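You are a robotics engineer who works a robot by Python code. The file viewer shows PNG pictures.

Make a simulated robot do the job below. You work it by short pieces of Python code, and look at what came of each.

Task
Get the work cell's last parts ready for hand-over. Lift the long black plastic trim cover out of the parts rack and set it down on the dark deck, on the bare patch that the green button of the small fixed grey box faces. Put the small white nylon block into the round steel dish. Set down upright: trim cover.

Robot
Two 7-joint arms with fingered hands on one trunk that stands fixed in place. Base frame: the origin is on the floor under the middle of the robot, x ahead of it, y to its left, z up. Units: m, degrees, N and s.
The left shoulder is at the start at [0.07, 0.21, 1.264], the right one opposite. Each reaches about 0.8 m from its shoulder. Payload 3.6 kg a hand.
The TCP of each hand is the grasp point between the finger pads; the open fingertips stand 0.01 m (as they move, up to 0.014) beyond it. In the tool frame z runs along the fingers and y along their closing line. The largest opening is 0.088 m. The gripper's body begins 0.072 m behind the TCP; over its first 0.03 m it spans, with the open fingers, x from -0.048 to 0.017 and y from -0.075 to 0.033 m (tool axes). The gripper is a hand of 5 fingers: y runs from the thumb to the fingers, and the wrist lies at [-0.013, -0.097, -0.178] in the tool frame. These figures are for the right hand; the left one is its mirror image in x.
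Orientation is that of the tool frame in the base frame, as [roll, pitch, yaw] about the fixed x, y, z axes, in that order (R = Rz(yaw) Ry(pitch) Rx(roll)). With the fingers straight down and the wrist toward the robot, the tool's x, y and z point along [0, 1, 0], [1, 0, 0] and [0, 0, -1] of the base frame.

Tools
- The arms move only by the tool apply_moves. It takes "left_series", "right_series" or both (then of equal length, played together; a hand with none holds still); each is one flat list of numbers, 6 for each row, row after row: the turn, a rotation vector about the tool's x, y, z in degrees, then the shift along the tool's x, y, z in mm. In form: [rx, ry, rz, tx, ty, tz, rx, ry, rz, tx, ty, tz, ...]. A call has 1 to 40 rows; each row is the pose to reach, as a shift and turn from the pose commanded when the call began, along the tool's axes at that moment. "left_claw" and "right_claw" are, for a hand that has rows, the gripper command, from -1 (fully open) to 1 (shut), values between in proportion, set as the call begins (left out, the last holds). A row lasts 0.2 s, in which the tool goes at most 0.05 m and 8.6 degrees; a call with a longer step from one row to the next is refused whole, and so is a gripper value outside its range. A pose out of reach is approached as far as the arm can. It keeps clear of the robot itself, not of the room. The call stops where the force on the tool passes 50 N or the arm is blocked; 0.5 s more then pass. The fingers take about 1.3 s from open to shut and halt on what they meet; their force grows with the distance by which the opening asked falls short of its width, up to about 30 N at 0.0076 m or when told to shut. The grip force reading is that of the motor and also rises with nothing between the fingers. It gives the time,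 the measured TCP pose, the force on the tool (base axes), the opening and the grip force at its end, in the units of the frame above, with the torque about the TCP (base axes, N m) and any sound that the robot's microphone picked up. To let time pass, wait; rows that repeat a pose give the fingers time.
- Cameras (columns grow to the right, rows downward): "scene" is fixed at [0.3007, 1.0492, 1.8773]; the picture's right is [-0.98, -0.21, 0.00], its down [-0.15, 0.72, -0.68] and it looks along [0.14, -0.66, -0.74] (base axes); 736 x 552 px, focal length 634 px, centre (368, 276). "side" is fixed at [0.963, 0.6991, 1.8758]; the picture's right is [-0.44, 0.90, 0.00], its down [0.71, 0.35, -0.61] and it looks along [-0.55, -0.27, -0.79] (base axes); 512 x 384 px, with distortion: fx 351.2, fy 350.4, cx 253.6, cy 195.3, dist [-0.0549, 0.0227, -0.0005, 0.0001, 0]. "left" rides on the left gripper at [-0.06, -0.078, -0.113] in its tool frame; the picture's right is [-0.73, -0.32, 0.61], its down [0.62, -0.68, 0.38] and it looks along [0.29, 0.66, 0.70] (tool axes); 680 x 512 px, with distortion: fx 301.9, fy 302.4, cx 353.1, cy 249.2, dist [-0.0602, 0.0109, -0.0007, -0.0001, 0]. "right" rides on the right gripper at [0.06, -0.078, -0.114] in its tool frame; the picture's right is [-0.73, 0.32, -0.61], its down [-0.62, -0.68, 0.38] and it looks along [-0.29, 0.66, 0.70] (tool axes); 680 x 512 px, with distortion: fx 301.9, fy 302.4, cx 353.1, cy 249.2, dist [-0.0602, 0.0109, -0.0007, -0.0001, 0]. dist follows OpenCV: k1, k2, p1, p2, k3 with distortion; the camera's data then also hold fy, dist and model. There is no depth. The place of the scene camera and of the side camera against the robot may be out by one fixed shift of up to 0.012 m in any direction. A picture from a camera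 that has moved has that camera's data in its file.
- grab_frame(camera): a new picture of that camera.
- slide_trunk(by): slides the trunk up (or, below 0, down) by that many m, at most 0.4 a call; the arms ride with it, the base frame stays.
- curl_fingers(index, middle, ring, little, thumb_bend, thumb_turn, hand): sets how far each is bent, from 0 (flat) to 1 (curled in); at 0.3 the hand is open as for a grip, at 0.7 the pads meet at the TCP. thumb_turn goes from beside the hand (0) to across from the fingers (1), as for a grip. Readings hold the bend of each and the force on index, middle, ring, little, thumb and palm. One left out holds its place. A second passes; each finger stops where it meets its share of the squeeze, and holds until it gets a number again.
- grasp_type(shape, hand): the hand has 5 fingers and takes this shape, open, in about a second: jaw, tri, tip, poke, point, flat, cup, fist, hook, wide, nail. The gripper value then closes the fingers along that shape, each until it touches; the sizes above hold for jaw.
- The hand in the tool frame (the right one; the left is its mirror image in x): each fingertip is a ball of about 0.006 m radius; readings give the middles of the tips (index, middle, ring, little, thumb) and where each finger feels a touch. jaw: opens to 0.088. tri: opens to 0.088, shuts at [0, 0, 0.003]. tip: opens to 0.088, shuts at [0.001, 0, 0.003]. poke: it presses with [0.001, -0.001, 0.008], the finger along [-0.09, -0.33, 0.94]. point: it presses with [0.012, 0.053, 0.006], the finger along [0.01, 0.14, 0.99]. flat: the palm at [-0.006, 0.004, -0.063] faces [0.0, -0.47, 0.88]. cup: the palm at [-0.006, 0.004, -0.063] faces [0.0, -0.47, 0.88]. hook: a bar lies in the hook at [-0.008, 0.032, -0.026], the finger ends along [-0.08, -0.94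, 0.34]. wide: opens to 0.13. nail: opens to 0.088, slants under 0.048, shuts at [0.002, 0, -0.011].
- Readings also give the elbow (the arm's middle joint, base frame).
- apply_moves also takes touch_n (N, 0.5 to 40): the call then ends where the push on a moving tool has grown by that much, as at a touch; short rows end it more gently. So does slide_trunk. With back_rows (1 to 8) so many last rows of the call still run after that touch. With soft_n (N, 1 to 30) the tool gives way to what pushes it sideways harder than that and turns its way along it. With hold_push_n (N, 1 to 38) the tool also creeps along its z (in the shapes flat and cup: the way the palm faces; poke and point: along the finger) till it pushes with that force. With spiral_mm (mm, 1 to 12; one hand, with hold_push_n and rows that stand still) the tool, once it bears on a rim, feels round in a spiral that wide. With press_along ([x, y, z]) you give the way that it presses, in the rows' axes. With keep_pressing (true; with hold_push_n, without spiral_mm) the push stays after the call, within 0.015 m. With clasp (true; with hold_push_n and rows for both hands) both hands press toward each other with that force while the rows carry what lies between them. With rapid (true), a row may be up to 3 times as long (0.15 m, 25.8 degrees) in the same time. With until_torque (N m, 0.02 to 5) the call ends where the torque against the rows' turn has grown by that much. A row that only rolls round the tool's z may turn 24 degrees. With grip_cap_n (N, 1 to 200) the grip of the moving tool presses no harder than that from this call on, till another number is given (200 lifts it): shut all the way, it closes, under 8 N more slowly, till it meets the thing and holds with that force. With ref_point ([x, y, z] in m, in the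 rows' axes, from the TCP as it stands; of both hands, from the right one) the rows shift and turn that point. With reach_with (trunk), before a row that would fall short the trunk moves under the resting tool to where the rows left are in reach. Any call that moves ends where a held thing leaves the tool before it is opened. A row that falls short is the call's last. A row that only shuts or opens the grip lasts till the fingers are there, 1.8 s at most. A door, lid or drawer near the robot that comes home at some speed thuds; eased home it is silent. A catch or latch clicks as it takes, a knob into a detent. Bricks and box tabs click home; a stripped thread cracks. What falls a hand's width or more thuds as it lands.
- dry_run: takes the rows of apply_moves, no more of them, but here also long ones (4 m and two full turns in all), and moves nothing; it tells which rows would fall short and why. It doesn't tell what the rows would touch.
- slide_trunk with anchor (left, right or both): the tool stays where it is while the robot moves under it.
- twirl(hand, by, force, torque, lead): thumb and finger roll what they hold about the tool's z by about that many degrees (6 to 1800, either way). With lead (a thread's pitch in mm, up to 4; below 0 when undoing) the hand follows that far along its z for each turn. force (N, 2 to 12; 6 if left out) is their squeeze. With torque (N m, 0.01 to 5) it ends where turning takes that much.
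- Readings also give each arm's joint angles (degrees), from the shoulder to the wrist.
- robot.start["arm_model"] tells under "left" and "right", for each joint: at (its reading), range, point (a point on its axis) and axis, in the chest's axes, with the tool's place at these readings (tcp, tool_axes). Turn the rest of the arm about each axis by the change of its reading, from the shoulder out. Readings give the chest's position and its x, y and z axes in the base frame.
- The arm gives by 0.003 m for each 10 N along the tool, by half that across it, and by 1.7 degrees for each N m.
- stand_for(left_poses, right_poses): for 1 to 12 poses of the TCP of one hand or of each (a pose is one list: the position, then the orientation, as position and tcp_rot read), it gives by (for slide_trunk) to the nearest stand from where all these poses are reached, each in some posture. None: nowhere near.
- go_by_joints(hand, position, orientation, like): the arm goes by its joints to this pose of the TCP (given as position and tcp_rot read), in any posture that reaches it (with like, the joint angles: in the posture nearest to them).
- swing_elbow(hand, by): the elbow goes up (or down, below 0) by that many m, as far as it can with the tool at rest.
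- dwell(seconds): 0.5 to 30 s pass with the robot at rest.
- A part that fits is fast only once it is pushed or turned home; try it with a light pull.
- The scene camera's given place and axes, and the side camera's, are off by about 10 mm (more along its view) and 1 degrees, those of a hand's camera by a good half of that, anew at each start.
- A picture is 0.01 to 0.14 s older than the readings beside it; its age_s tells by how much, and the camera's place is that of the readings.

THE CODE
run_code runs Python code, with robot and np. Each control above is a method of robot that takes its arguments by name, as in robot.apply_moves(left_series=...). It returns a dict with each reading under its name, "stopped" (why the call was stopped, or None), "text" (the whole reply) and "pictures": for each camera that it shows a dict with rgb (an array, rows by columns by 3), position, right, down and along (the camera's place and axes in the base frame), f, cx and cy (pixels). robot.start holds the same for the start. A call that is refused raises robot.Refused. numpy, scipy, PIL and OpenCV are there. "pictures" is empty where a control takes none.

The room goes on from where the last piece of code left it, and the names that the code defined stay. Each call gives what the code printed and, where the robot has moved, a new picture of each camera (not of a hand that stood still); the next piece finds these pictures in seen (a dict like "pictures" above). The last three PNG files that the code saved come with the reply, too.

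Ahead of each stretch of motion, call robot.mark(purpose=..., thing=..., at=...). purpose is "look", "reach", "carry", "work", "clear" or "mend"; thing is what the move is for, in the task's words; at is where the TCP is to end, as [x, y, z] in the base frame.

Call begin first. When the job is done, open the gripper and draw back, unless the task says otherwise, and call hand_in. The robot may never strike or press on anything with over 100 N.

Request:
begin()

```text
The code runs in /workdir/runs/start0.
clock: 0.0
left_position: [0.3101, 0.3941, 1.2675]
left_tcp_rot: [-179.9, 0.1, 90.0]
left_force: [0.4, -0.4, 0.1]
left_moment: [0.02, 0.0, 0.0]
left_finger_gap: 0.0878
left_finger_force: 0.1
left_shape: jaw
left_bend: [0.3, 0.3, 0.3, 0.3, 0.3, 0.97]
left_finger forces: [0.0, 0.0, 0.1, 0.1, 0.1, 0.0]
left_fingertips: [[-0.0055, 0.0492, 0.0018], [0.0093, 0.0496, 0.0028], [0.0229, 0.0503, 0.0003], [0.0355, 0.0483, -0.0157], [0.0002, -0.0495, 0.0005]]
left_joint angles: [65.0, 121.9, -33.0, 131.0, 111.2, -71.5, 20.9]
left_elbow: [-0.0567, 0.4786, 1.3478]
right_position: [0.4109, 0.0074, 1.311]
right_tcp_rot: [-179.8, 0.0, 90.1]
right_force: [-0.3, -1.0, -0.4]
right_moment: [0.04, 0.0, 0.02]
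right_finger_gap: 0.0879
right_finger_force: 0.0
right_shape: jaw
right_bend: [0.3, 0.3, 0.3, 0.3, 0.3, 0.97]
right_finger forces: [0.0, 0.0, 0.0, 0.1, 0.0, 0.0]
right_fingertips: [[0.0052, 0.0487, 0.0018], [-0.0095, 0.0503, 0.0032], [-0.0231, 0.0503, 0.0006], [-0.0363, 0.0482, -0.016], [0.0005, -0.0496, 0.0006]]
right_joint angles: [142.6, 20.9, -100.2, 110.5, -77.8, 80.8, -92.7]
right_elbow: [0.2559, -0.2929, 1.4962]
trunk travel left (down, up): [-0.8, 0.14]
chest position: [0.0014, 0.0, 1.2635]
chest axes: [[1.0, 0.0, -0.0013], [0.0, 1.0, -0.0013], [0.0013, 0.0013, 1.0]]
at 0 s; pictures: scene, right, left, side
```

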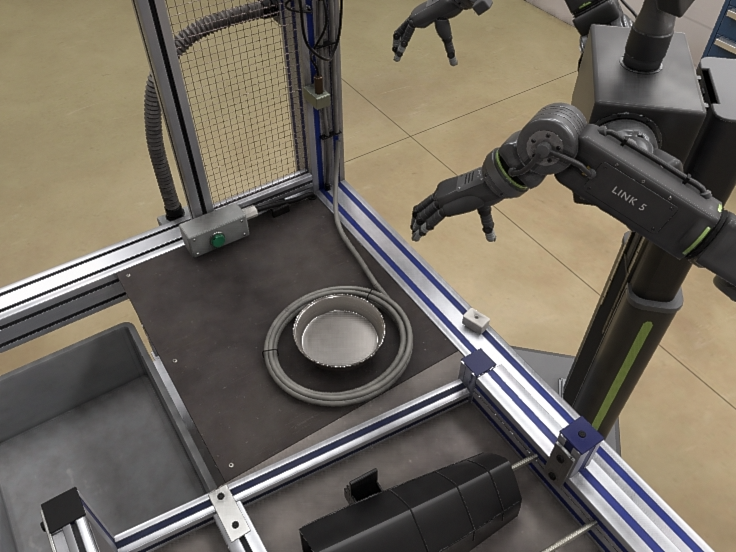

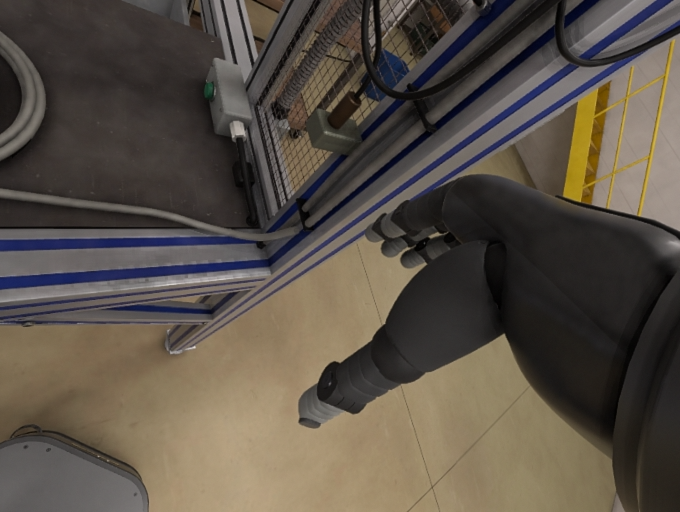

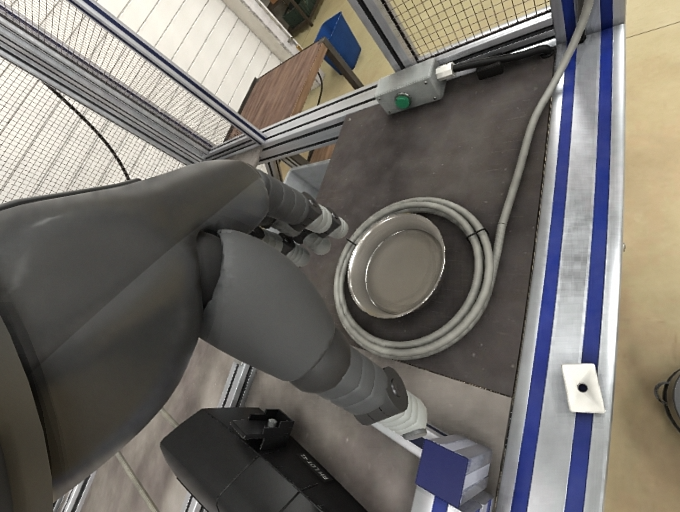

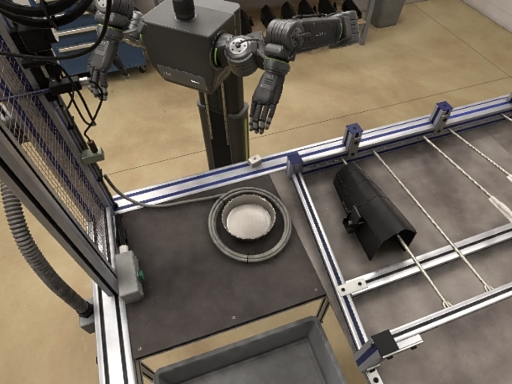

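```python
import numpy as np, cv2
from PIL import Image
st=robot.start
print(st.keys())
P0=st['pictures']
for k,p in P0.items():
    print(k,{a:(np.round(b,4).tolist() if a!='rgb' and not isinstance(b,str) else None) for a,b in p.items()})
print(st['arm_model'])
def crop(p,box,s,name):
    im=Image.fromarray(np.asarray(p['rgb']).astype(np.uint8)).crop(box)
    im=im.resize((im.width*s,im.height*s),Image.BICUBIC); im.save(name)
crop(P0['scene'],(260,280,620,552),3,'a.png')
crop(P0['side'],(180,100,470,310),4,'b.png')
crop(P0['left'],(140,330,680,512),2,'c.png')
```

```text
dict_keys(['stopped', 'text', 'clock', 'left_position', 'left_tcp_rot', 'left_force', 'left_moment', 'left_finger_gap', 'left_finger_force', 'left_shape', 'left_bend', 'left_finger forces', 'left_fingertips', 'left_joint angles', 'left_elbow', 'right_position', 'right_tcp_rot', 'right_force', 'right_moment', 'right_finger_gap', 'right_finger_force', 'right_shape', 'right_bend', 'right_finger forces', 'right_fingertips', 'right_joint angles', 'right_elbow', 'trunk travel left (down, up)', 'chest position', 'chest axes', 'pictures', 'arm_model'])
scene {'position': [0.3007, 1.0492, 1.8773], 'right': [-0.9782, -0.2075, 0.0], 'down': [-0.1529, 0.7208, -0.6761], 'along': [0.1403, -0.6614, -0.7368], 'f': 634.2, 'cx': 368.0, 'cy': 276.0, 'age_s': 0.077, 'rgb': None}
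right {'position': [0.3345, 0.0685, 1.4244], 'right': [0.3235, -0.725, 0.608], 'down': [-0.6824, -0.6239, -0.381], 'along': [0.6555, -0.2917, -0.6965], 'f': 301.9, 'cx': 353.1, 'cy': 249.2, 'fy': 302.4, 'dist': [-0.0602, 0.0109, -0.0007, -0.0001, 0.0], 'model': None, 'age_s': 0.049, 'rgb': None}
left {'position': [0.2332, 0.3338, 1.3814], 'right': [-0.3229, -0.7273, -0.6057], 'down': [-0.6819, 0.6225, -0.384], 'along': [0.6564, 0.2891, -0.6969], 'f': 301.9, 'cx': 353.1, 'cy': 249.2, 'fy': 302.4, 'dist': [-0.0602, 0.0109, -0.0007, -0.0001, 0.0], 'model': None, 'age_s': 0.04, 'rgb': None}
side {'position': [0.963, 0.6991, 1.8758], 'right': [-0.4402, 0.8979, 0.0], 'down': [0.7125, 0.3494, -0.6085], 'along': [-0.5463, -0.2679, -0.7936], 'f': 351.2, 'cx': 253.6, 'cy': 195.3, 'fy': 350.4, 'dist': [-0.0549, 0.0227, -0.0005, 0.0001, 0.0], 'model': None, 'age_s': 0.09, 'rgb': None}
{'left': {'at': [64.98, 121.94, -33.04, 130.96, 111.18, -71.45, 20.9], 'range': [[-66.0, 170.0], [-23.0, 147.0], [-147.0, 147.0], [2.0, 144.0], [-164.0, 164.0], [-81.0, 81.0], [-172.0, 172.0]], 'point': [[0.0684, 0.1407, 0.0004], [0.0684, 0.2086, 0.0005], [0.0243, 0.2867, 0.0212], [-0.0562, 0.4772, 0.0858], [0.0317, 0.4698, 0.1276], [0.2096, 0.4027, 0.183], [0.2427, 0.4028, 0.1391]], 'axis': [[0.0, -1.0, -0.0013], [0.4218, -0.0012, 0.9067], [0.4797, -0.8483, -0.2243], [0.415, 0.4446, -0.7938], [-0.8983, 0.3388, -0.2799], [-0.2847, -0.9338, -0.2166], [-0.6031, -0.0012, 0.7977]], 'slides': [False, False, False, False, False, False, False], 'tcp': [0.3067, 0.3904, 0.0053], 'tool_axes': [[0.0001, 1.0, 0.0016], [1.0, -0.0002, 0.0016], [0.0016, 0.0016, -1.0]]}, 'right': {'at': [142.57, 20.88, -100.23, 110.45, -77.83, 80.79, -92.7], 'range': [[-66.0, 170.0], [-23.0, 147.0], [-147.0, 147.0], [2.0, 144.0], [-164.0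, 164.0], [-81.0, 81.0], [-172.0, 172.0]], 'point': [[0.0684, -0.144, 0.0], [0.0684, -0.212, -0.0001], [0.1206, -0.2449, 0.0683], [0.2526, -0.2948, 0.2326], [0.2841, -0.2033, 0.2455], [0.3106, -0.008, 0.2261], [0.3437, -0.0079, 0.1822]], 'axis': [[0.0, -1.0, -0.0013], [0.7949, 0.0008, -0.6068], [0.567, -0.3573, 0.7422], [-0.7438, 0.165, 0.6477], [0.1335, 0.9862, -0.098], [-0.797, 0.0481, -0.6021], [0.6029, 0.0014, -0.7978]], 'slides': [False, False, False, False, False, False, False], 'tcp': [0.4077, 0.0049, 0.0484], 'tool_axes': [[0.0, 1.0, 0.0017], [1.0, 0.0, 0.0013], [0.0013, 0.0017, -1.0]]}}
at 0 s; pictures: a.png, b.png, c.png
```

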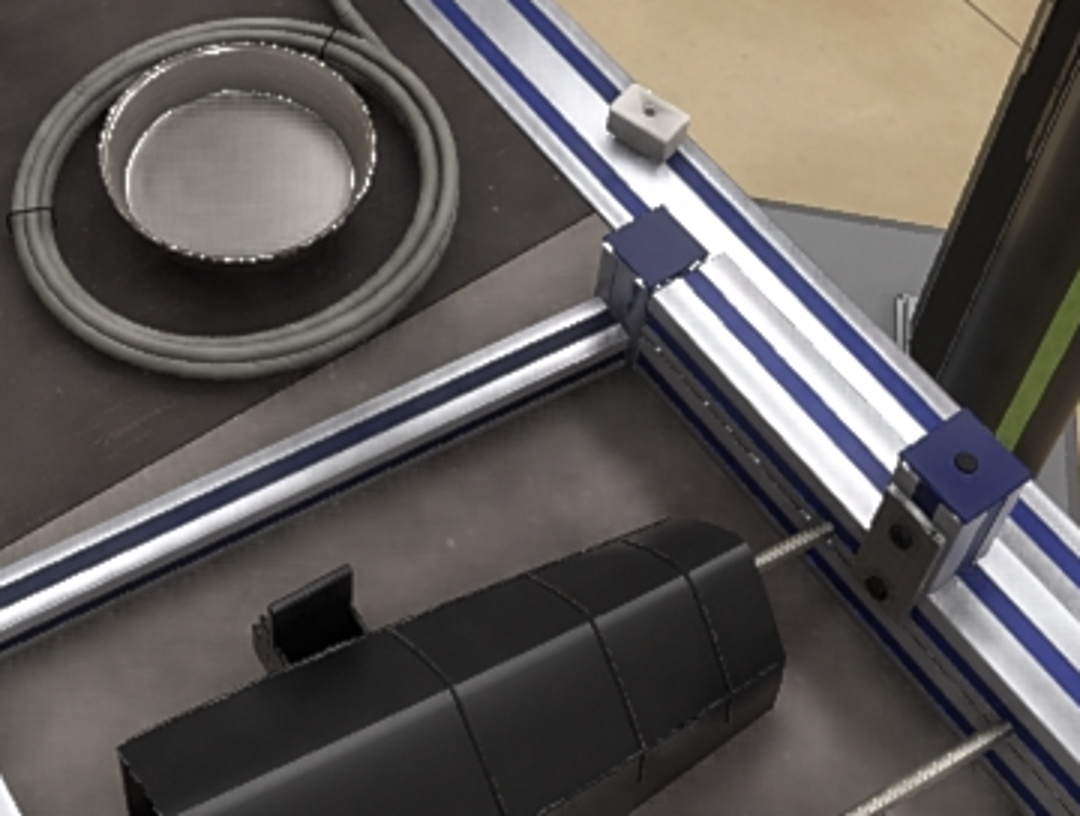

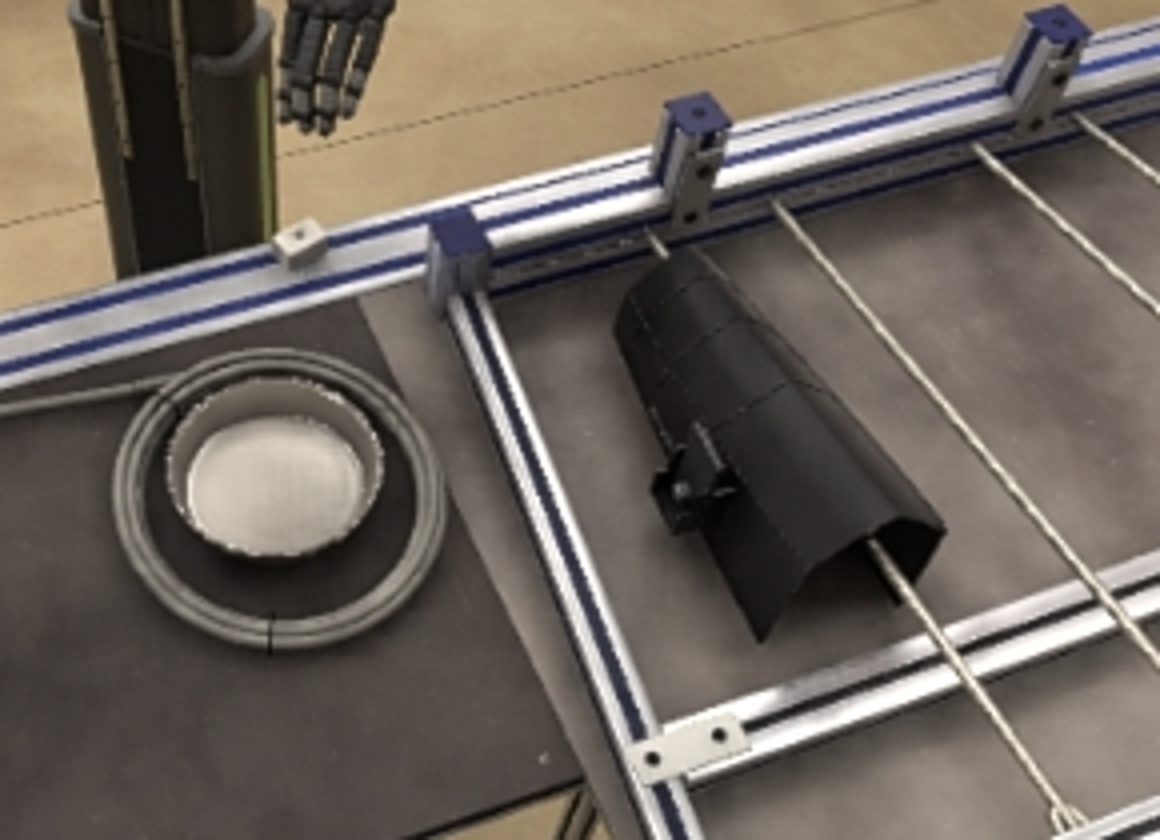

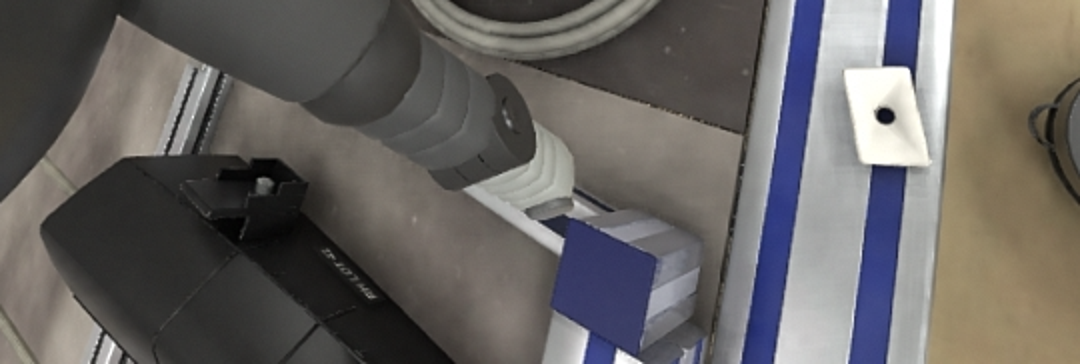

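```python
def K(p): return np.array([[p['f'],0,p['cx']],[0,p.get('fy',p['f']),p['cy']],[0,0,1.]])
def Rm(p): return np.array([p['right'],p['down'],p['along']])
def ray(p,u,v):
    d=np.array(p.get('dist',[0]*5),float)
    x=cv2.undistortPoints(np.array([[[u,v]]],float),K(p),d)[0,0]
    r=Rm(p).T@np.array([x[0],x[1],1.]); return np.array(p['position'],float),r/np.linalg.norm(r)
def proj(p,X):
    X=np.atleast_2d(np.array(X,float)); c=(X-np.array(p['position']))@Rm(p).T
    d=np.array(p.get('dist',[0]*5),float)
    return cv2.projectPoints(c,np.zeros(3),np.zeros(3),K(p),d)[0][:,0]
def tri(*obs):
    A=np.zeros((3,3));b=np.zeros(3);rs=[]
    for p,u,v in obs:
        o,r=ray(p,u,v);M=np.eye(3)-np.outer(r,r);A+=M;b+=M@o;rs.append((o,M))
    X=np.linalg.solve(A,b); return X,[round(float(np.linalg.norm(M@(X-o))),4) for o,M in rs]
def atz(p,u,v,z):
    o,r=ray(p,u,v); return o+r*(z-o[2])/r[2]
from PIL import ImageDraw
def gcrop(p,box,s,name,gamma=1.0,step=20,pts=None):
    a=np.asarray(p['rgb']).astype(float)/255
    im=Image.fromarray((255*a**gamma).astype(np.uint8)).crop(box)
    im=im.resize((im.width*s,im.height*s),Image.BICUBIC); d=ImageDraw.Draw(im)
    for u in range((box[0]//step+1)*step,box[2],step):
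        x=(u-box[0]+.5)*s; d.line([(x,0),(x,8)],fill=(255,255,0)); d.text((x+2,8),str(u),fill=(255,255,0))
    for v in range((box[1]//step+1)*step,box[3],step):
        y=(v-box[1]+.5)*s; d.line([(0,y),(8,y)],fill=(255,255,0)); d.text((10,y-4),str(v),fill=(255,255,0))
    if pts is not None:
        for u,v in pts:
            x=(u-box[0]+.5)*s;y=(v-box[1]+.5)*s; d.ellipse([x-3,y-3,x+3,y+3],outline=(255,0,0))
    im.save(name)
gcrop(P0['scene'],(290,430,550,552),5,'a.png',0.55)
gcrop(P0['side'],(320,145,430,270),8,'b.png',0.55,10)
gcrop(P0['left'],(150,395,400,512),5,'c.png',0.55)
```

```text
at 0 s; pictures: a.png, b.png, c.png
```

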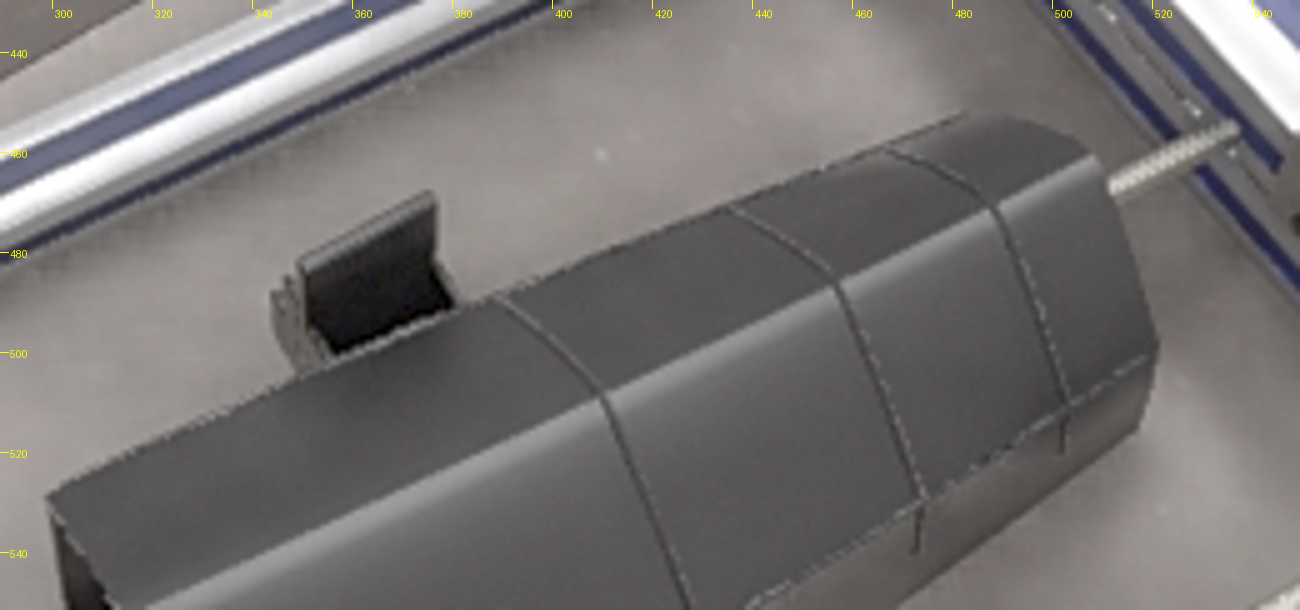

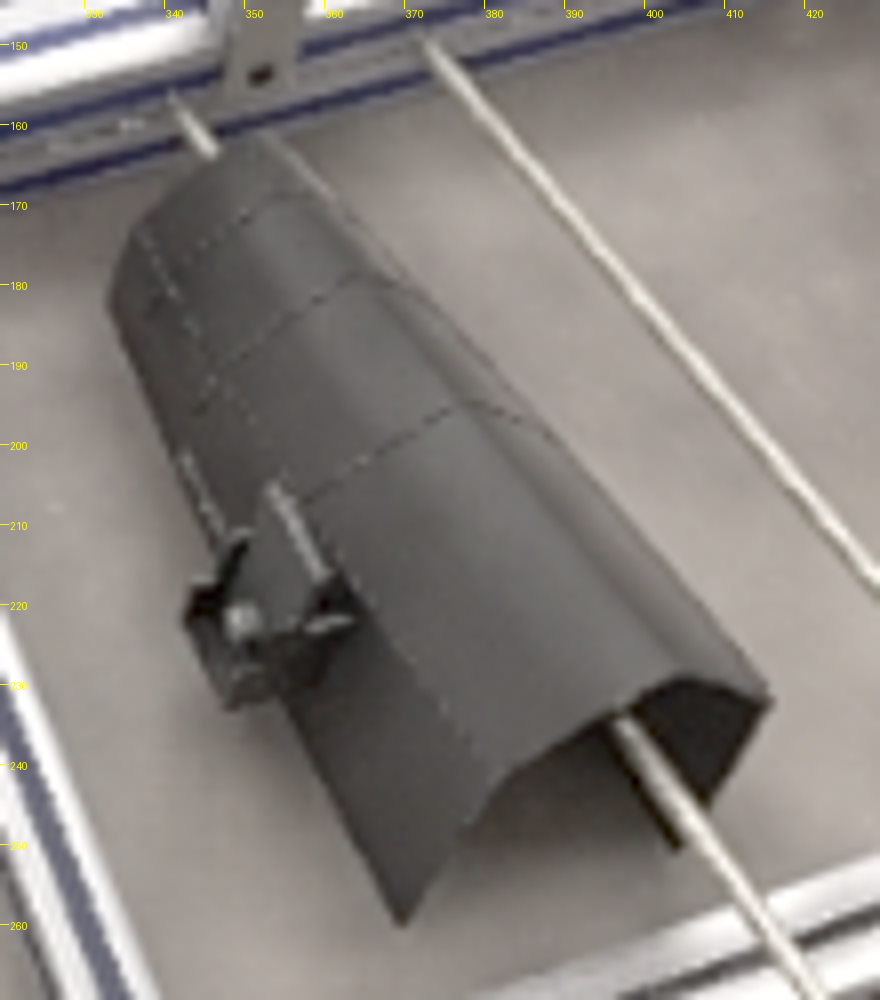

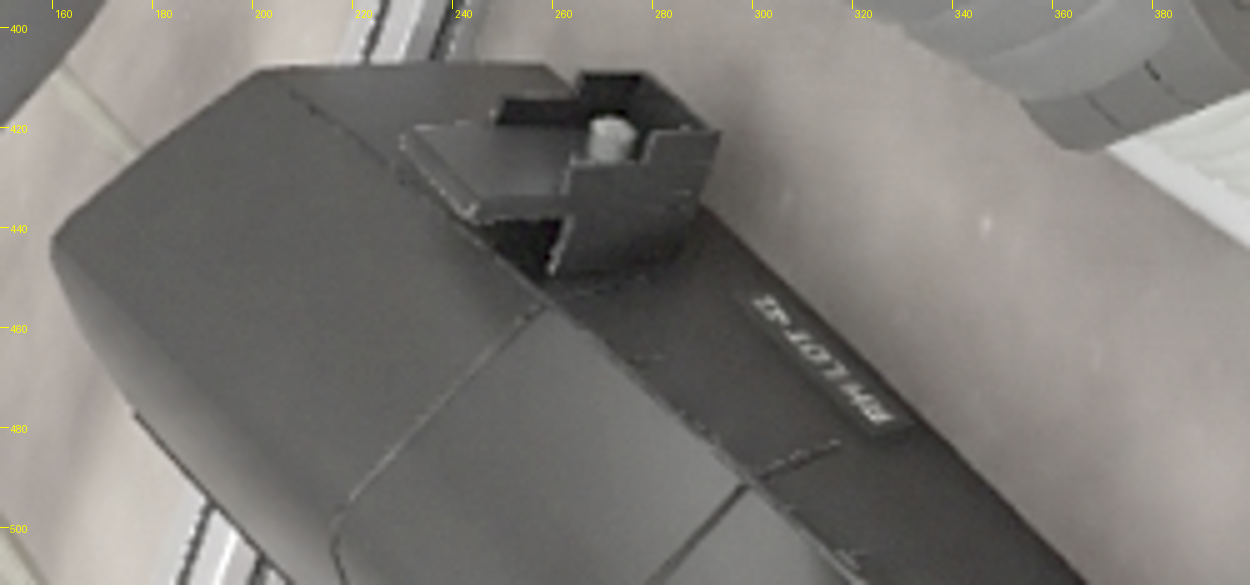

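```python
gcrop(P0['scene'],(440,290,520,390),10,'a.png',1,10)
gcrop(P0['side'],(235,140,315,185),12,'b.png',1,10)
gcrop(P0['left'],(400,350,630,512),5,'c.png',1,20)
```

```text
at 0 s; pictures: a.png, b.png, c.png
```

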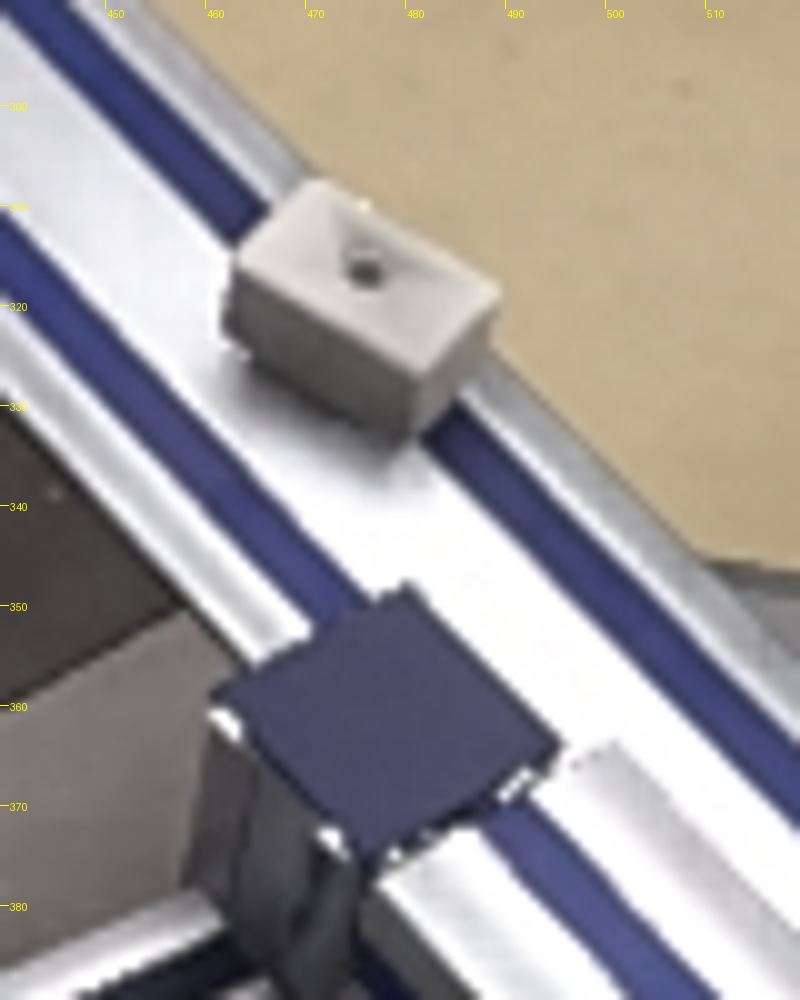

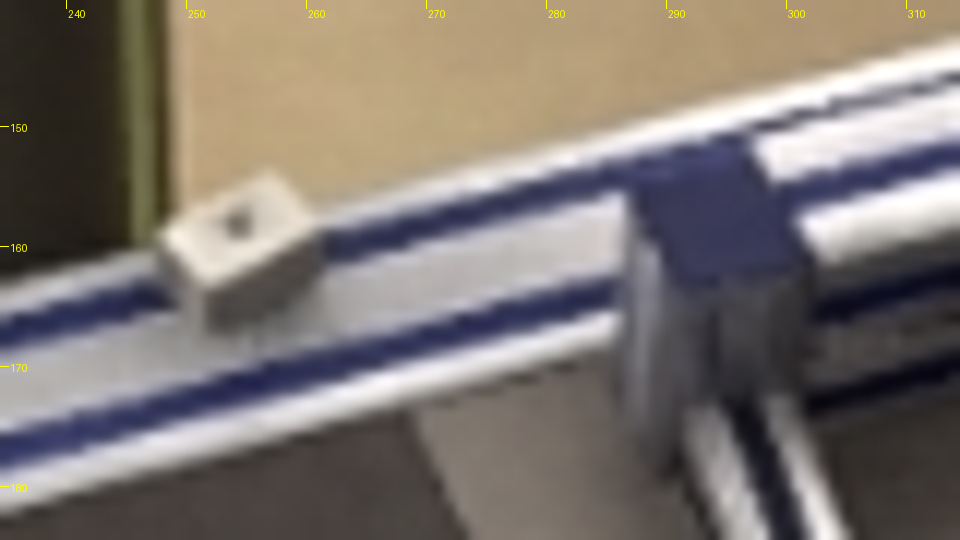

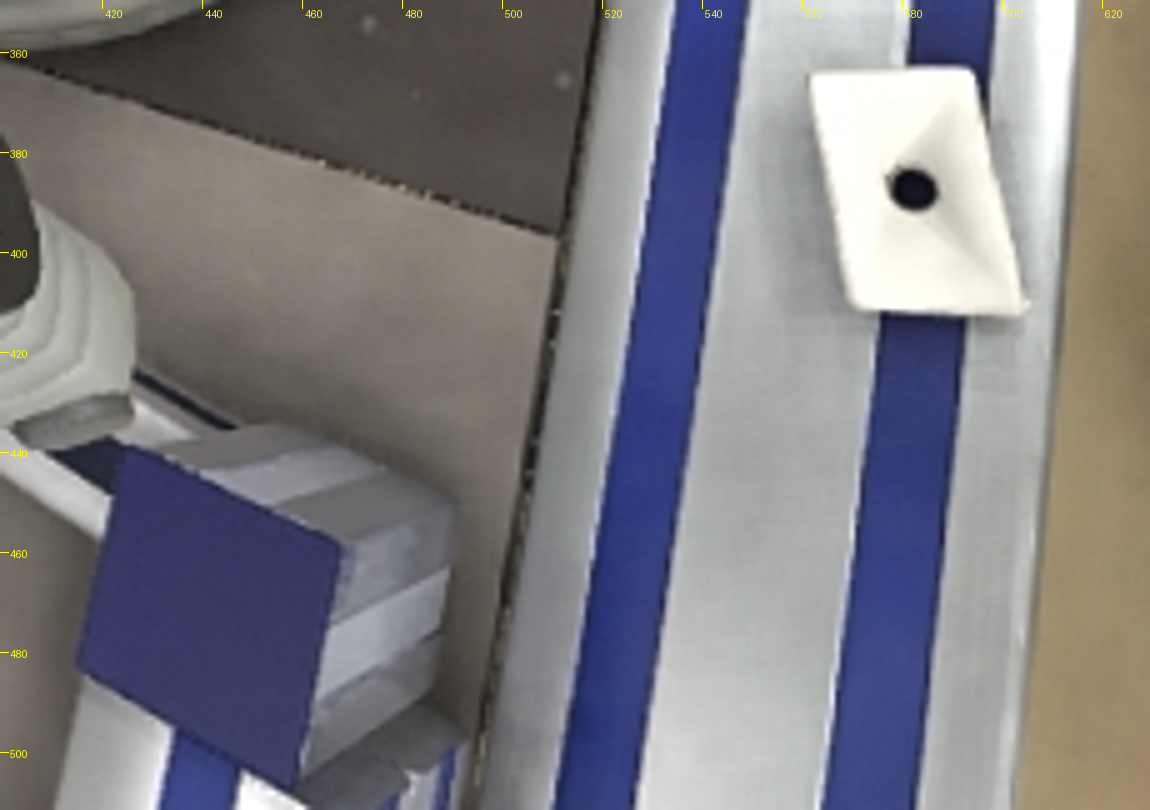

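```python
gcrop(P0['scene'],(100,170,460,490),3,'a.png',0.8,20)
gcrop(P0['side'],(90,170,350,370),4,'b.png',0.8,20)
gcrop(P0['left'],(300,20,600,400),3,'c.png',0.8,20)
```

```text
at 0 s; pictures: a.png, b.png, c.png
```

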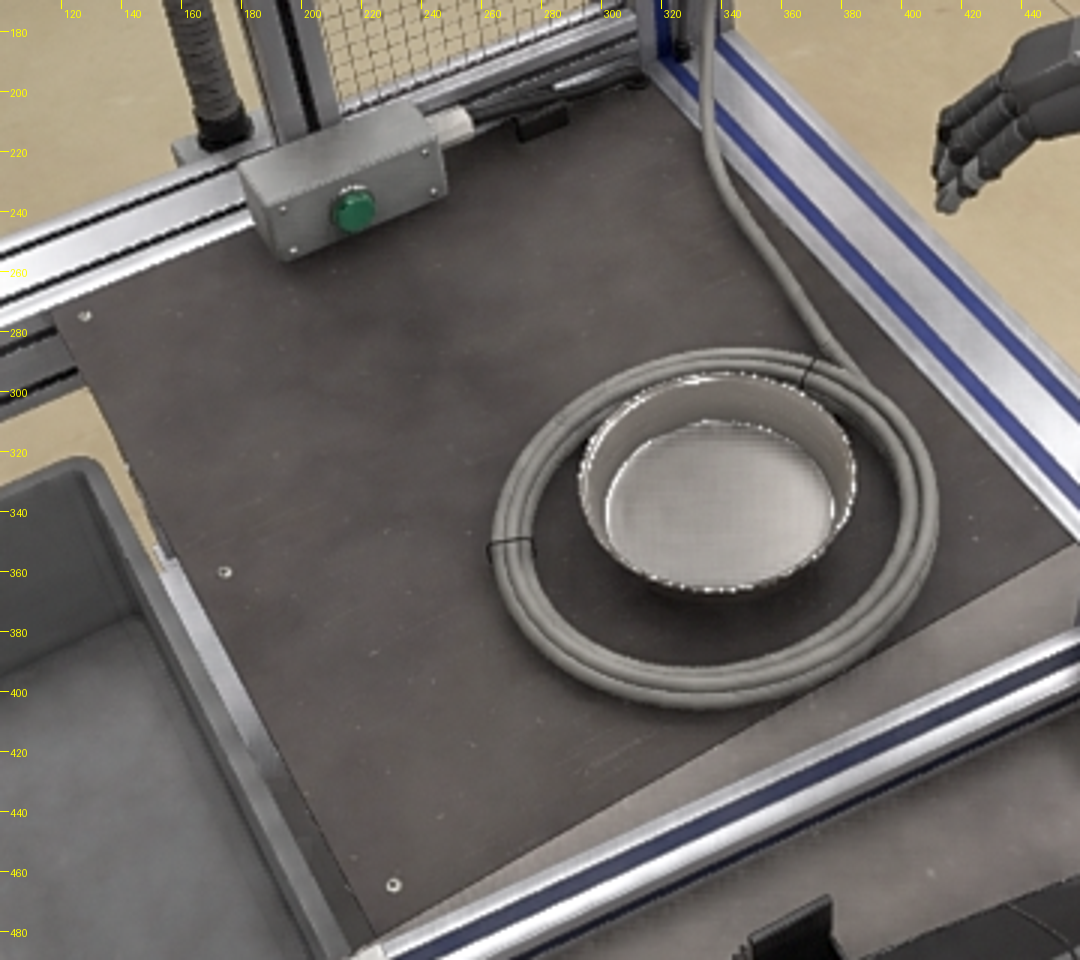

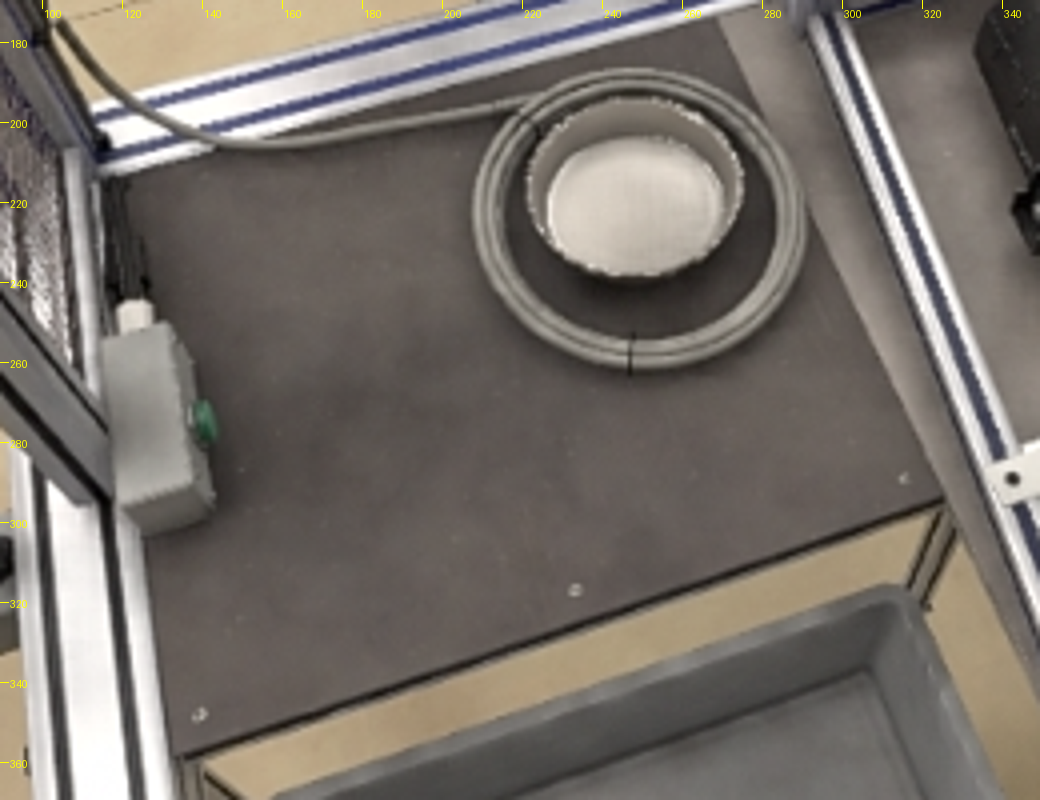

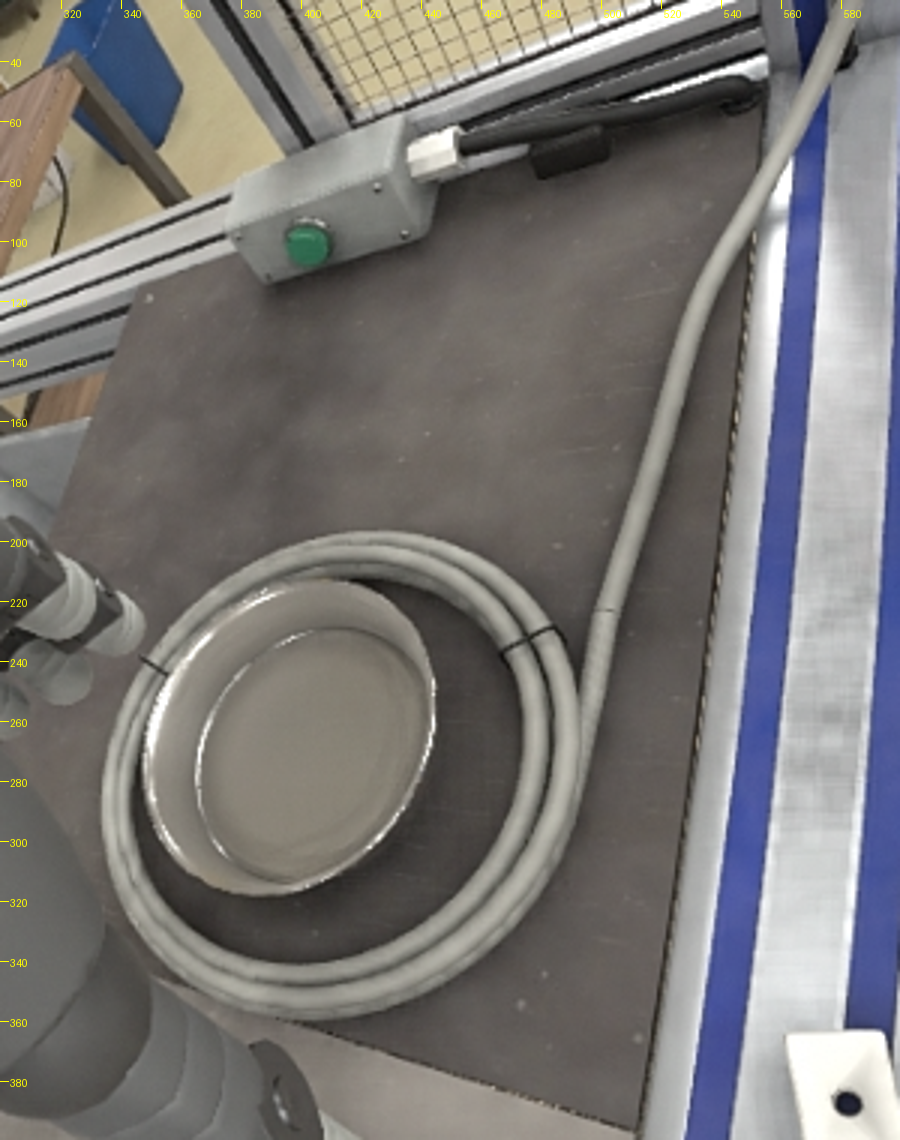

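```python
from scipy.optimize import least_squares
from scipy.spatial.transform import Rotation as Ro
OBS={
'bA':dict(scene=(471.3,307.3),side=(247.8,159.1),left=(593.9,363.1)),
'bB':dict(scene=(489.5,318.5),side=(257,154),left=(605.1,412.5)),
'bC':dict(scene=(481.3,326.7),side=(261.2,158.5),left=(569.9,411.1)),
'bD':dict(scene=(462.9,315.3),side=(252,163.7),left=(561.1,364.1)),
'pD':dict(scene=(460.5,359.2),side=(291.2,163.3),left=(425.1,438.5)),
'pA':dict(scene=(480.5,347.8),side=(286.6,153.3),left=(468.1,458.5)),
'pB':dict(scene=(495.5,364),side=(296.6,150.8),left=(459.1,507.1)),
'pC':dict(scene=(476,376),side=(301.6,160.8),left=(414.7,482.5)),
's1':dict(scene=(127.8,274.8),side=(139.3,348),left=(349.5,118.8)),
's2':dict(scene=(174.5,360.2),side=(233.3,317)),
's3':dict(scene=(230.8,464.5),side=(315.8,289)),
'dc':dict(scene=(457.8,351.2),side=(268.7,173.5),left=(511.1,396.5)),
'btn':dict(scene=(217.5,240.2),side=(142,274.8),left=(402.2,101.5),right=(206.5,90)),
'bs1':dict(scene=(193.8,239.2),left=(378.8,98.2)),
'bs2':dict(scene=(197.2,252.8),left=(388.8,111.8)),
'bs3':dict(scene=(241.2,220.2),left=(425.2,82.2)),
'bs4':dict(scene=(244.2,233.2),left=(434.2,97.8)),
'tie':dict(scene=(269.5,349.8),side=(247.3,257.5),left=(350.2,241.2)),
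'tab1':dict(scene=(349.9,481.9),side=(360.1,216.4),left=(230.5,422.1)),
'tab2':dict(scene=(375.9,467.9),side=(353.9,204.9),left=(244.5,437.5)),
'shR_far':dict(scene=(299,528.5),side=(382.5,241.5),left=(201,408.3)),
'shR_g3':dict(scene=(389,488.3),side=(357.5,207),left=(259,455)),
'shR_g2':dict(scene=(435,470.7),side=(346,191),left=(299.5,490.5)),
'rg3':dict(scene=(410,508),side=(378,194.5),left=(216.5,500)),
}
for k,o in OBS.items():
    X,e=tri(*[(P0[c],*uv) for c,uv in o.items()]); print(k,np.round(X,4),e)
def adj(p,x):
    q=dict(p); R=Rm(p)@Ro.from_rotvec(x[3:6]).as_matrix().T
    q['position']=np.array(p['position'])+x[:3]; q['right'],q['down'],q['along']=R; return q
cams=['scene','side','left','right']
names=list(OBS)
X0=np.array([tri(*[(P0[c],*uv) for c,uv in OBS[k].items()])[0] for k in names])
def res(x):
    r=[];C={}
    for i,c in enumerate(cams):
        v=x[6*i:6*i+6];C[c]=adj(P0[c],v)
        s=(0.010,np.radians(.8)) if i<2 else (0.004,np.radians(.45))
        r+=list(v[:3]/s[0])+list(v[3:]/s[1])
    X=x[24:].reshape(-1,3)
    for k,Xk in zip(names,X):
        for c,uv in OBS[k].items(): r+=list((proj(C[c],Xk)[0]-uv)/0.6)
    Z=[X[names.index(k)][2] for k in ['s1','s2','s3','dc']]
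    r+=list((np.array(Z)-np.mean(Z))/0.001)
    return np.array(r)
sol=least_squares(res,np.r_[np.zeros(24),X0.ravel()],loss='soft_l1')
C0={c:adj(P0[c],sol.x[6*i:6*i+6]) for i,c in enumerate(cams)}
for i,c in enumerate(cams): print(c,np.round(sol.x[6*i:6*i+3],4),np.round(np.degrees(sol.x[6*i+3:6*i+6]),2))
PT=dict(zip(names,sol.x[24:].reshape(-1,3)))
for k in names: print(k,np.round(PT[k],4),[np.round(proj(C0[c],PT[k])[0]-uv,1).tolist() for c,uv in OBS[k].items()])
```

```text
bA [0.2647 0.3249 1.0351] [0.0073, 0.0097, 0.0096]
bB [0.2311 0.3431 1.0352] [0.0081, 0.009, 0.0089]
bC [0.2433 0.3647 1.0353] [0.0078, 0.0087, 0.0081]
bD [0.277  0.3466 1.0351] [0.0071, 0.0095, 0.0089]
pD [0.2717 0.4781 1.0901] [0.0077, 0.0092, 0.0073]
pA [0.2434 0.45   1.0922] [0.009, 0.0108, 0.0086]
pB [0.2181 0.4746 1.0913] [0.0095, 0.0097, 0.0076]
pC [0.2462 0.5035 1.0896] [0.0075, 0.0076, 0.006]
s1 [0.8977 0.361  1.0154] [0.004, 0.0071, 0.0091]
s2 [0.7329 0.531  1.0239] [0.0006, 0.0006]
s3 [0.5788 0.6858 1.0277] [0.0011, 0.0011]
dc [0.2762 0.4063 1.0131] [0.0075, 0.0102, 0.009]
btn [0.7512 0.2662 1.043 ] [0.0056, 0.009, 0.0102, 0.0016]
bs1 [0.7952 0.2846 1.0574] [0.0041, 0.0041]
bs2 [0.7963 0.2845 1.0198] [0.0032, 0.0032]
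bs3 [0.7286 0.2127 1.0537] [0.0042, 0.0042]
bs4 [0.7279 0.2125 1.0178] [0.0032, 0.0032]
tie [0.5819 0.4846 1.0313] [0.0033, 0.008, 0.0067]
tab1 [0.3893 0.7184 1.1199] [0.0058, 0.0072, 0.0057]
tab2 [0.3605 0.6931 1.1193] [0.0066, 0.0076, 0.0061]
shR_far [0.4372 0.7884 1.1204] [0.0048, 0.0072, 0.0052]
shR_g3 [0.3413 0.7038 1.092 ] [0.0061, 0.0079, 0.0061]
shR_g2 [0.2864 0.6588 1.0758] [0.0061, 0.0068, 0.0053]
rg3 [0.309  0.7411 1.1319] [0.0073, 0.0084, 0.0067]
scene [-0.0069  0.0018  0.0056] [-0.28  0.23  0.02]
side [-0.0071 -0.0053 -0.0001] [-0.39 -0.47  0.23]
left [ 0.0014  0.002  -0.0007] [ 0.17  0.36 -0.04]
right [ 0.0005 -0.0014 -0.0001] [-0.12 -0.03 -0.15]
bA [0.2622 0.3185 1.036 ] [[-0.5, -0.0], [-0.4, -0.2], [0.0, 0.2]]
bB [0.2281 0.3375 1.0364] [[0.1, 0.1], [0.2, -0.2], [0.0, -0.1]]
bC [0.2402 0.3596 1.0377] [[0.2, 0.2], [0.4, -0.4], [0.0, -0.3]]
bD [0.2743 0.3408 1.0372] [[-0.3, 0.1], [-0.2, -0.4], [0.0, 0.1]]
pD [0.2694 0.4721 1.0915] [[-0.0, -0.3], [0.2, 0.7], [0.0, 0.1]]
pA [0.2419 0.444  1.0912] [[-0.2, -0.3], [-0.2, 1.9], [-0.0, 0.3]]
pB [0.2159 0.4694 1.0913] [[0.6, -0.3], [0.6, 1.5], [-0.0, -0.1]]
pC [0.2434 0.4982 1.0922] [[0.1, -0.2], [1.1, 0.1], [0.1, -0.1]]
s1 [0.8953 0.3552 1.0141] [[0.1, -0.4], [0.1, 0.3], [0.1, 0.3]]
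s2 [0.7311 0.518  1.0139] [[-0.0, -0.1], [0.2, 0.0]]
s3 [0.5746 0.6739 1.0141] [[0.0, -0.0], [-0.0, 0.1]]
dc [0.2739 0.4001 1.0141] [[-0.4, -0.3], [-0.3, 0.4], [0.0, 0.4]]
btn [0.7491 0.2608 1.044 ] [[0.3, -0.1], [-0.8, 0.0], [-0.3, 0.5], [0.0, 0.0]]
bs1 [0.783  0.2861 1.0633] [[-0.0, -0.1], [0.0, 0.1]]
bs2 [0.7835 0.2863 1.0267] [[0.1, 0.2], [-0.0, -0.2]]
bs3 [0.7156 0.2163 1.0618] [[-0.0, -0.0], [0.0, 0.0]]
bs4 [0.7144 0.2166 1.0269] [[0.1, 0.4], [-0.1, -0.4]]
tie [0.5773 0.4784 1.0328] [[-0.2, 0.4], [-0.0, -0.8], [0.1, -0.3]]
tab1 [0.3853 0.7106 1.1199] [[0.2, 0.2], [-0.0, -0.1], [-0.1, -0.3]]
tab2 [0.3566 0.6853 1.1196] [[0.6, 0.3], [-0.1, -0.0], [-0.1, -0.5]]
shR_far [0.4328 0.7804 1.1198] [[-0.6, 0.0], [-0.4, -0.6], [0.1, 0.5]]
shR_g3 [0.3376 0.6961 1.0925] [[-0.1, -0.0], [-0.0, -0.1], [0.0, 0.1]]
shR_g2 [0.2828 0.6522 1.0777] [[-0.4, -0.1], [0.9, -0.4], [0.2, 0.1]]
rg3 [0.3055 0.7328 1.1316] [[0.3, 0.2], [-0.6, 0.1], [-0.2, -0.2]]
at 0 s; pictures: none, as the robot has not moved
```

```python
th=np.radians(45.2); U=np.array([np.cos(th),np.sin(th),0]); V=np.array([-np.sin(th),np.cos(th),0]); Zv=np.array([0,0,1.])
RC=np.array([U,V,Zv])
def cell(X): return np.round(RC@np.array(X),4)
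def base(c): return RC.T@np.array(c,float)
O2={
'botR_far':dict(side=(369.8,260.1),left=(258.5,407.5)),
'ridge_far':dict(side=(404,229.3),left=(160,443.5)),
'ridge_near':dict(scene=(508.5,461.1),side=(351.4,161.4)),
'shR_near':dict(scene=(484.5,451.5),side=(337,173)),
'g1ridge':dict(scene=(488.5,471.1),side=(355.8,168.5)),
'g2ridge':dict(scene=(457,486.5),side=(365,179)),
'g1shR':dict(scene=(466.5,459.1),side=(340.8,179.1)),
'g2shL':dict(scene=(473.9,528.9),side=(371.4,180.5)),
'rod0':dict(scene=(536.5,455),side=(341,156.5)),
'brk':dict(side=(342.3,220.5),left=(293.3,420.5)),
'brk2':dict(side=(348,232.5),left=(278.3,408.7)),
}
for k,o in O2.items():
    X,e=tri(*[(C0[c],*uv) for c,uv in o.items()]); PT[k]=X; print(k,np.round(X,4),cell(X),e)
for k in names: print(k,cell(PT[k]))
def atu(p,u,v,uu):
    o,r=ray(p,u,v); return o+r*(uu-o@U)/(r@U)
uf=PT['shR_far']@U
for n,uv in dict(botR=(369.8,260.1),shR=(382.5,241.5),ridge=(404.5,229.3),shL=(416,232),botL=(404.5,250.8),rod=(397,234)).items(): print('far',n,cell(atu(C0['side'],*uv,uf)))
un=PT['ridge_near']@U
for n,uv in dict(ridge=(508.5,461.1),shL=(521.1,499.1),botL=(517.5,515.5),shR=(484.5,451.5),rod=(511.5,467)).items(): print('near',n,cell(atu(C0['scene'],*uv,un)))
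for n,uv in dict(shR=(337,173),botR=(333,182)).items(): print('near',n,cell(atu(C0['side'],*uv,un)))
```

```text
botR_far [0.4352 0.7766 1.0167] [0.8577 0.2384 1.0167] [0.0002, 0.0002]
ridge_far [0.4017 0.8174 1.158 ] [0.863  0.2909 1.158 ] [0.0026, 0.0026]
ridge_near [0.1899 0.6317 1.1026] [0.5821 0.3103 1.1026] [0.001, 0.001]
shR_near [0.2184 0.6033 1.0643] [0.582  0.2701 1.0643] [0.0007, 0.0007]
g1ridge [0.2147 0.6521 1.1052] [0.614  0.3072 1.1052] [0.0005, 0.0005]
g2ridge [0.2531 0.6874 1.117 ] [0.6661 0.3048 1.117 ] [0.0006, 0.0006]
g1shR [0.242  0.6222 1.0697] [0.612  0.2667 1.0697] [0.0, 0.0]
g2shL [0.2201 0.7122 1.0777] [0.6604 0.3457 1.0777] [0.0073, 0.0073]
rod0 [0.1469 0.5932 1.0647] [0.5245 0.3138 1.0647] [0.0004, 0.0004]
brk [0.3684 0.6702 1.0487] [0.7351 0.2109 1.0487] [0.0012, 0.0012]
brk2 [0.3974 0.6969 1.0468] [0.7745 0.2091 1.0468] [0.0005, 0.0005]
bA [0.4108 0.0384 1.036 ]
bB [0.4002 0.0759 1.0364]
bC [0.4244 0.0829 1.0377]
bD [0.4351 0.0455 1.0372]
pD [0.5248 0.1415 1.0915]
pA [0.4855 0.1413 1.0912]
pB [0.4852 0.1775 1.0913]
pC [0.525  0.1784 1.0922]
s1 [ 0.8829 -0.385   1.0141]
s2 [ 0.8827 -0.1538  1.0139]
s3 [0.8831 0.0671 1.0141]
dc [0.4769 0.0876 1.0141]
btn [ 0.7128 -0.3478  1.044 ]
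bs1 [ 0.7547 -0.354   1.0633]
bs2 [ 0.7553 -0.3542  1.0267]
bs3 [ 0.6578 -0.3554  1.0618]
bs4 [ 0.657  -0.3543  1.0269]
tie [ 0.7462 -0.0726  1.0328]
tab1 [0.7758 0.2273 1.1199]
tab2 [0.7375 0.2298 1.1196]
shR_far [0.8587 0.2428 1.1198]
shR_g3 [0.7318 0.2509 1.0925]
shR_g2 [0.662  0.2588 1.0777]
rg3 [0.7352 0.2996 1.1316]
far botR [0.8587 0.2373 1.0195]
far shR [0.8587 0.2453 1.1154]
far ridge [0.8587 0.298  1.1444]
far shL [0.8587 0.3485 1.104 ]
far botL [0.8587 0.3549 0.9988]
far rod [0.8587 0.2814 1.1314]
near ridge [0.5821 0.3106 1.1048]
near shL [0.5821 0.3475 1.0573]
near botL [0.5821 0.3522 1.0123]
near shR [0.5821 0.2704 1.0661]
near rod [0.5821 0.3177 1.1   ]
near shR [0.5821 0.2706 1.0634]
near botR [0.5821 0.2647 1.0224]
at 0 s; pictures: none, as the robot has not moved
```

```python
def ortho(p,z,ur=(0.38,0.98),vr=(-0.45,0.2),s=1400):
    us=np.arange(ur[1],ur[0],-1/s); vs=np.arange(vr[1],vr[0],-1/s)
    uu,vv=np.meshgrid(us,vs,indexing='ij')
    X=np.stack([uu.ravel(),vv.ravel(),np.full(uu.size,z)],1)@RC
    c=(X-np.array(p['position']))@Rm(p).T
    x=c[:,0]/c[:,2];y=c[:,1]/c[:,2];d=list(p.get('dist',[0]*5));r2=x*x+y*y;k=1+d[0]*r2+d[1]*r2*r2
    xd=x*k+2*d[2]*x*y+d[3]*(r2+2*x*x);yd=y*k+d[2]*(r2+2*y*y)+2*d[3]*x*y
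    mu=(p['f']*xd+p['cx']).reshape(uu.shape).astype(np.float32);mv=(p.get('fy',p['f'])*yd+p['cy']).reshape(uu.shape).astype(np.float32)
    im=Image.fromarray(cv2.remap(np.asarray(p['rgb']).astype(np.uint8),mu,mv,cv2.INTER_CUBIC)); dr=ImageDraw.Draw(im)
    for u in np.arange(np.ceil(ur[0]*20)/20,ur[1],0.05):
        dr.text((2,(ur[1]-u)*s-5),'%.2f'%u,fill=(255,255,0))
        for v in np.arange(np.ceil(vr[0]*20)/20,vr[1],0.05):
            x,y=(vr[1]-v)*s,(ur[1]-u)*s; dr.line([(x-3,y),(x+3,y)],fill=(255,255,0)); dr.line([(x,y-3),(x,y+3)],fill=(255,255,0))
    for v in np.arange(np.ceil(vr[0]*20)/20,vr[1],0.05): dr.text(((vr[1]-v)*s-10,2),'%.2f'%v,fill=(255,255,0))
    return im
ortho(C0['scene'],1.025).save('a.png'); ortho(C0['side'],1.025).save('b.png')
# dish rim circle
rim={'scene':[(100+x/3-.5,170+y/3-.5) for x,y in [(580,485),(720,374),(856,470),(720,591),(620,410),(815,402),(620,555),(820,548)]],
'side':[(90+x/4-.5,170+y/4-.5) for x,y in [(528,187),(635,98),(743,185),(635,276)]],
'left':[(300+x/3-.5,20+y/3-.5) for x,y in [(143,760),(320,579),(436,705),(262,896),(200,630),(390,830)]]}
def rr(x):
    return [np.linalg.norm(atz(C0[c],*uv,x[2])[:2]-x[:2])-x[3] for c in rim for uv in rim[c]]
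s_=least_squares(rr,[0.47,0.41,1.05,0.07]); DISH=s_.x; print('dish',np.round(DISH,4),cell(DISH[:3]),np.round(s_.fun,4))
def atv(p,u,v,vv):
    o,r=ray(p,u,v); return o+r*(vv-o@V)/(r@V)
for uv in [(341,156.5),(346,163.5),(397,234),(421,268),(446,303)]: print('rod',cell(atv(C0['side'],*uv,0.312)))
for n,o in dict(post2=dict(scene=(581.5,433.5),side=(353.5,128)),plate1=dict(scene=(220.5,496),side=(342.8,289.3)),plate2=dict(scene=(236,524.5),side=(359.5,283.5)),cap=dict(scene=(62,508),side=(385,343))).items():
    X,e=tri(*[(C0[c],*uv) for c,uv in o.items()]); print(n,np.round(X,3),cell(X),e)
```

```text
dish [0.4713 0.4284 1.058  0.0753] [ 0.636  -0.0326  1.058 ] [ 0.     -0.0011  0.0009  0.0008 -0.0017  0.0003 -0.0022 -0.0014  0.
 -0.0009  0.0002  0.0008  0.0001  0.0001  0.0005 -0.      0.0024  0.001 ]
rod [0.5272 0.312  1.0675]
rod [0.5601 0.312  1.0687]
rod [0.8387 0.312  1.083 ]
rod [0.9442 0.312  1.087 ]
rod [1.0401 0.312  1.0919]
post2 [0.108 0.603 1.157] [0.5039 0.3478 1.1569] [0.0002, 0.0002]
plate1 [0.561 0.735 1.048] [0.917  0.1195 1.0481] [0.0001, 0.0001]
plate2 [0.528 0.767 1.047] [0.9165 0.1661 1.0474] [0.0007, 0.0007]
cap [0.691 0.835 1.176] [1.0791 0.098  1.1759] [0.0007, 0.0007]
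at 0 s; pictures: a.png, b.png
```

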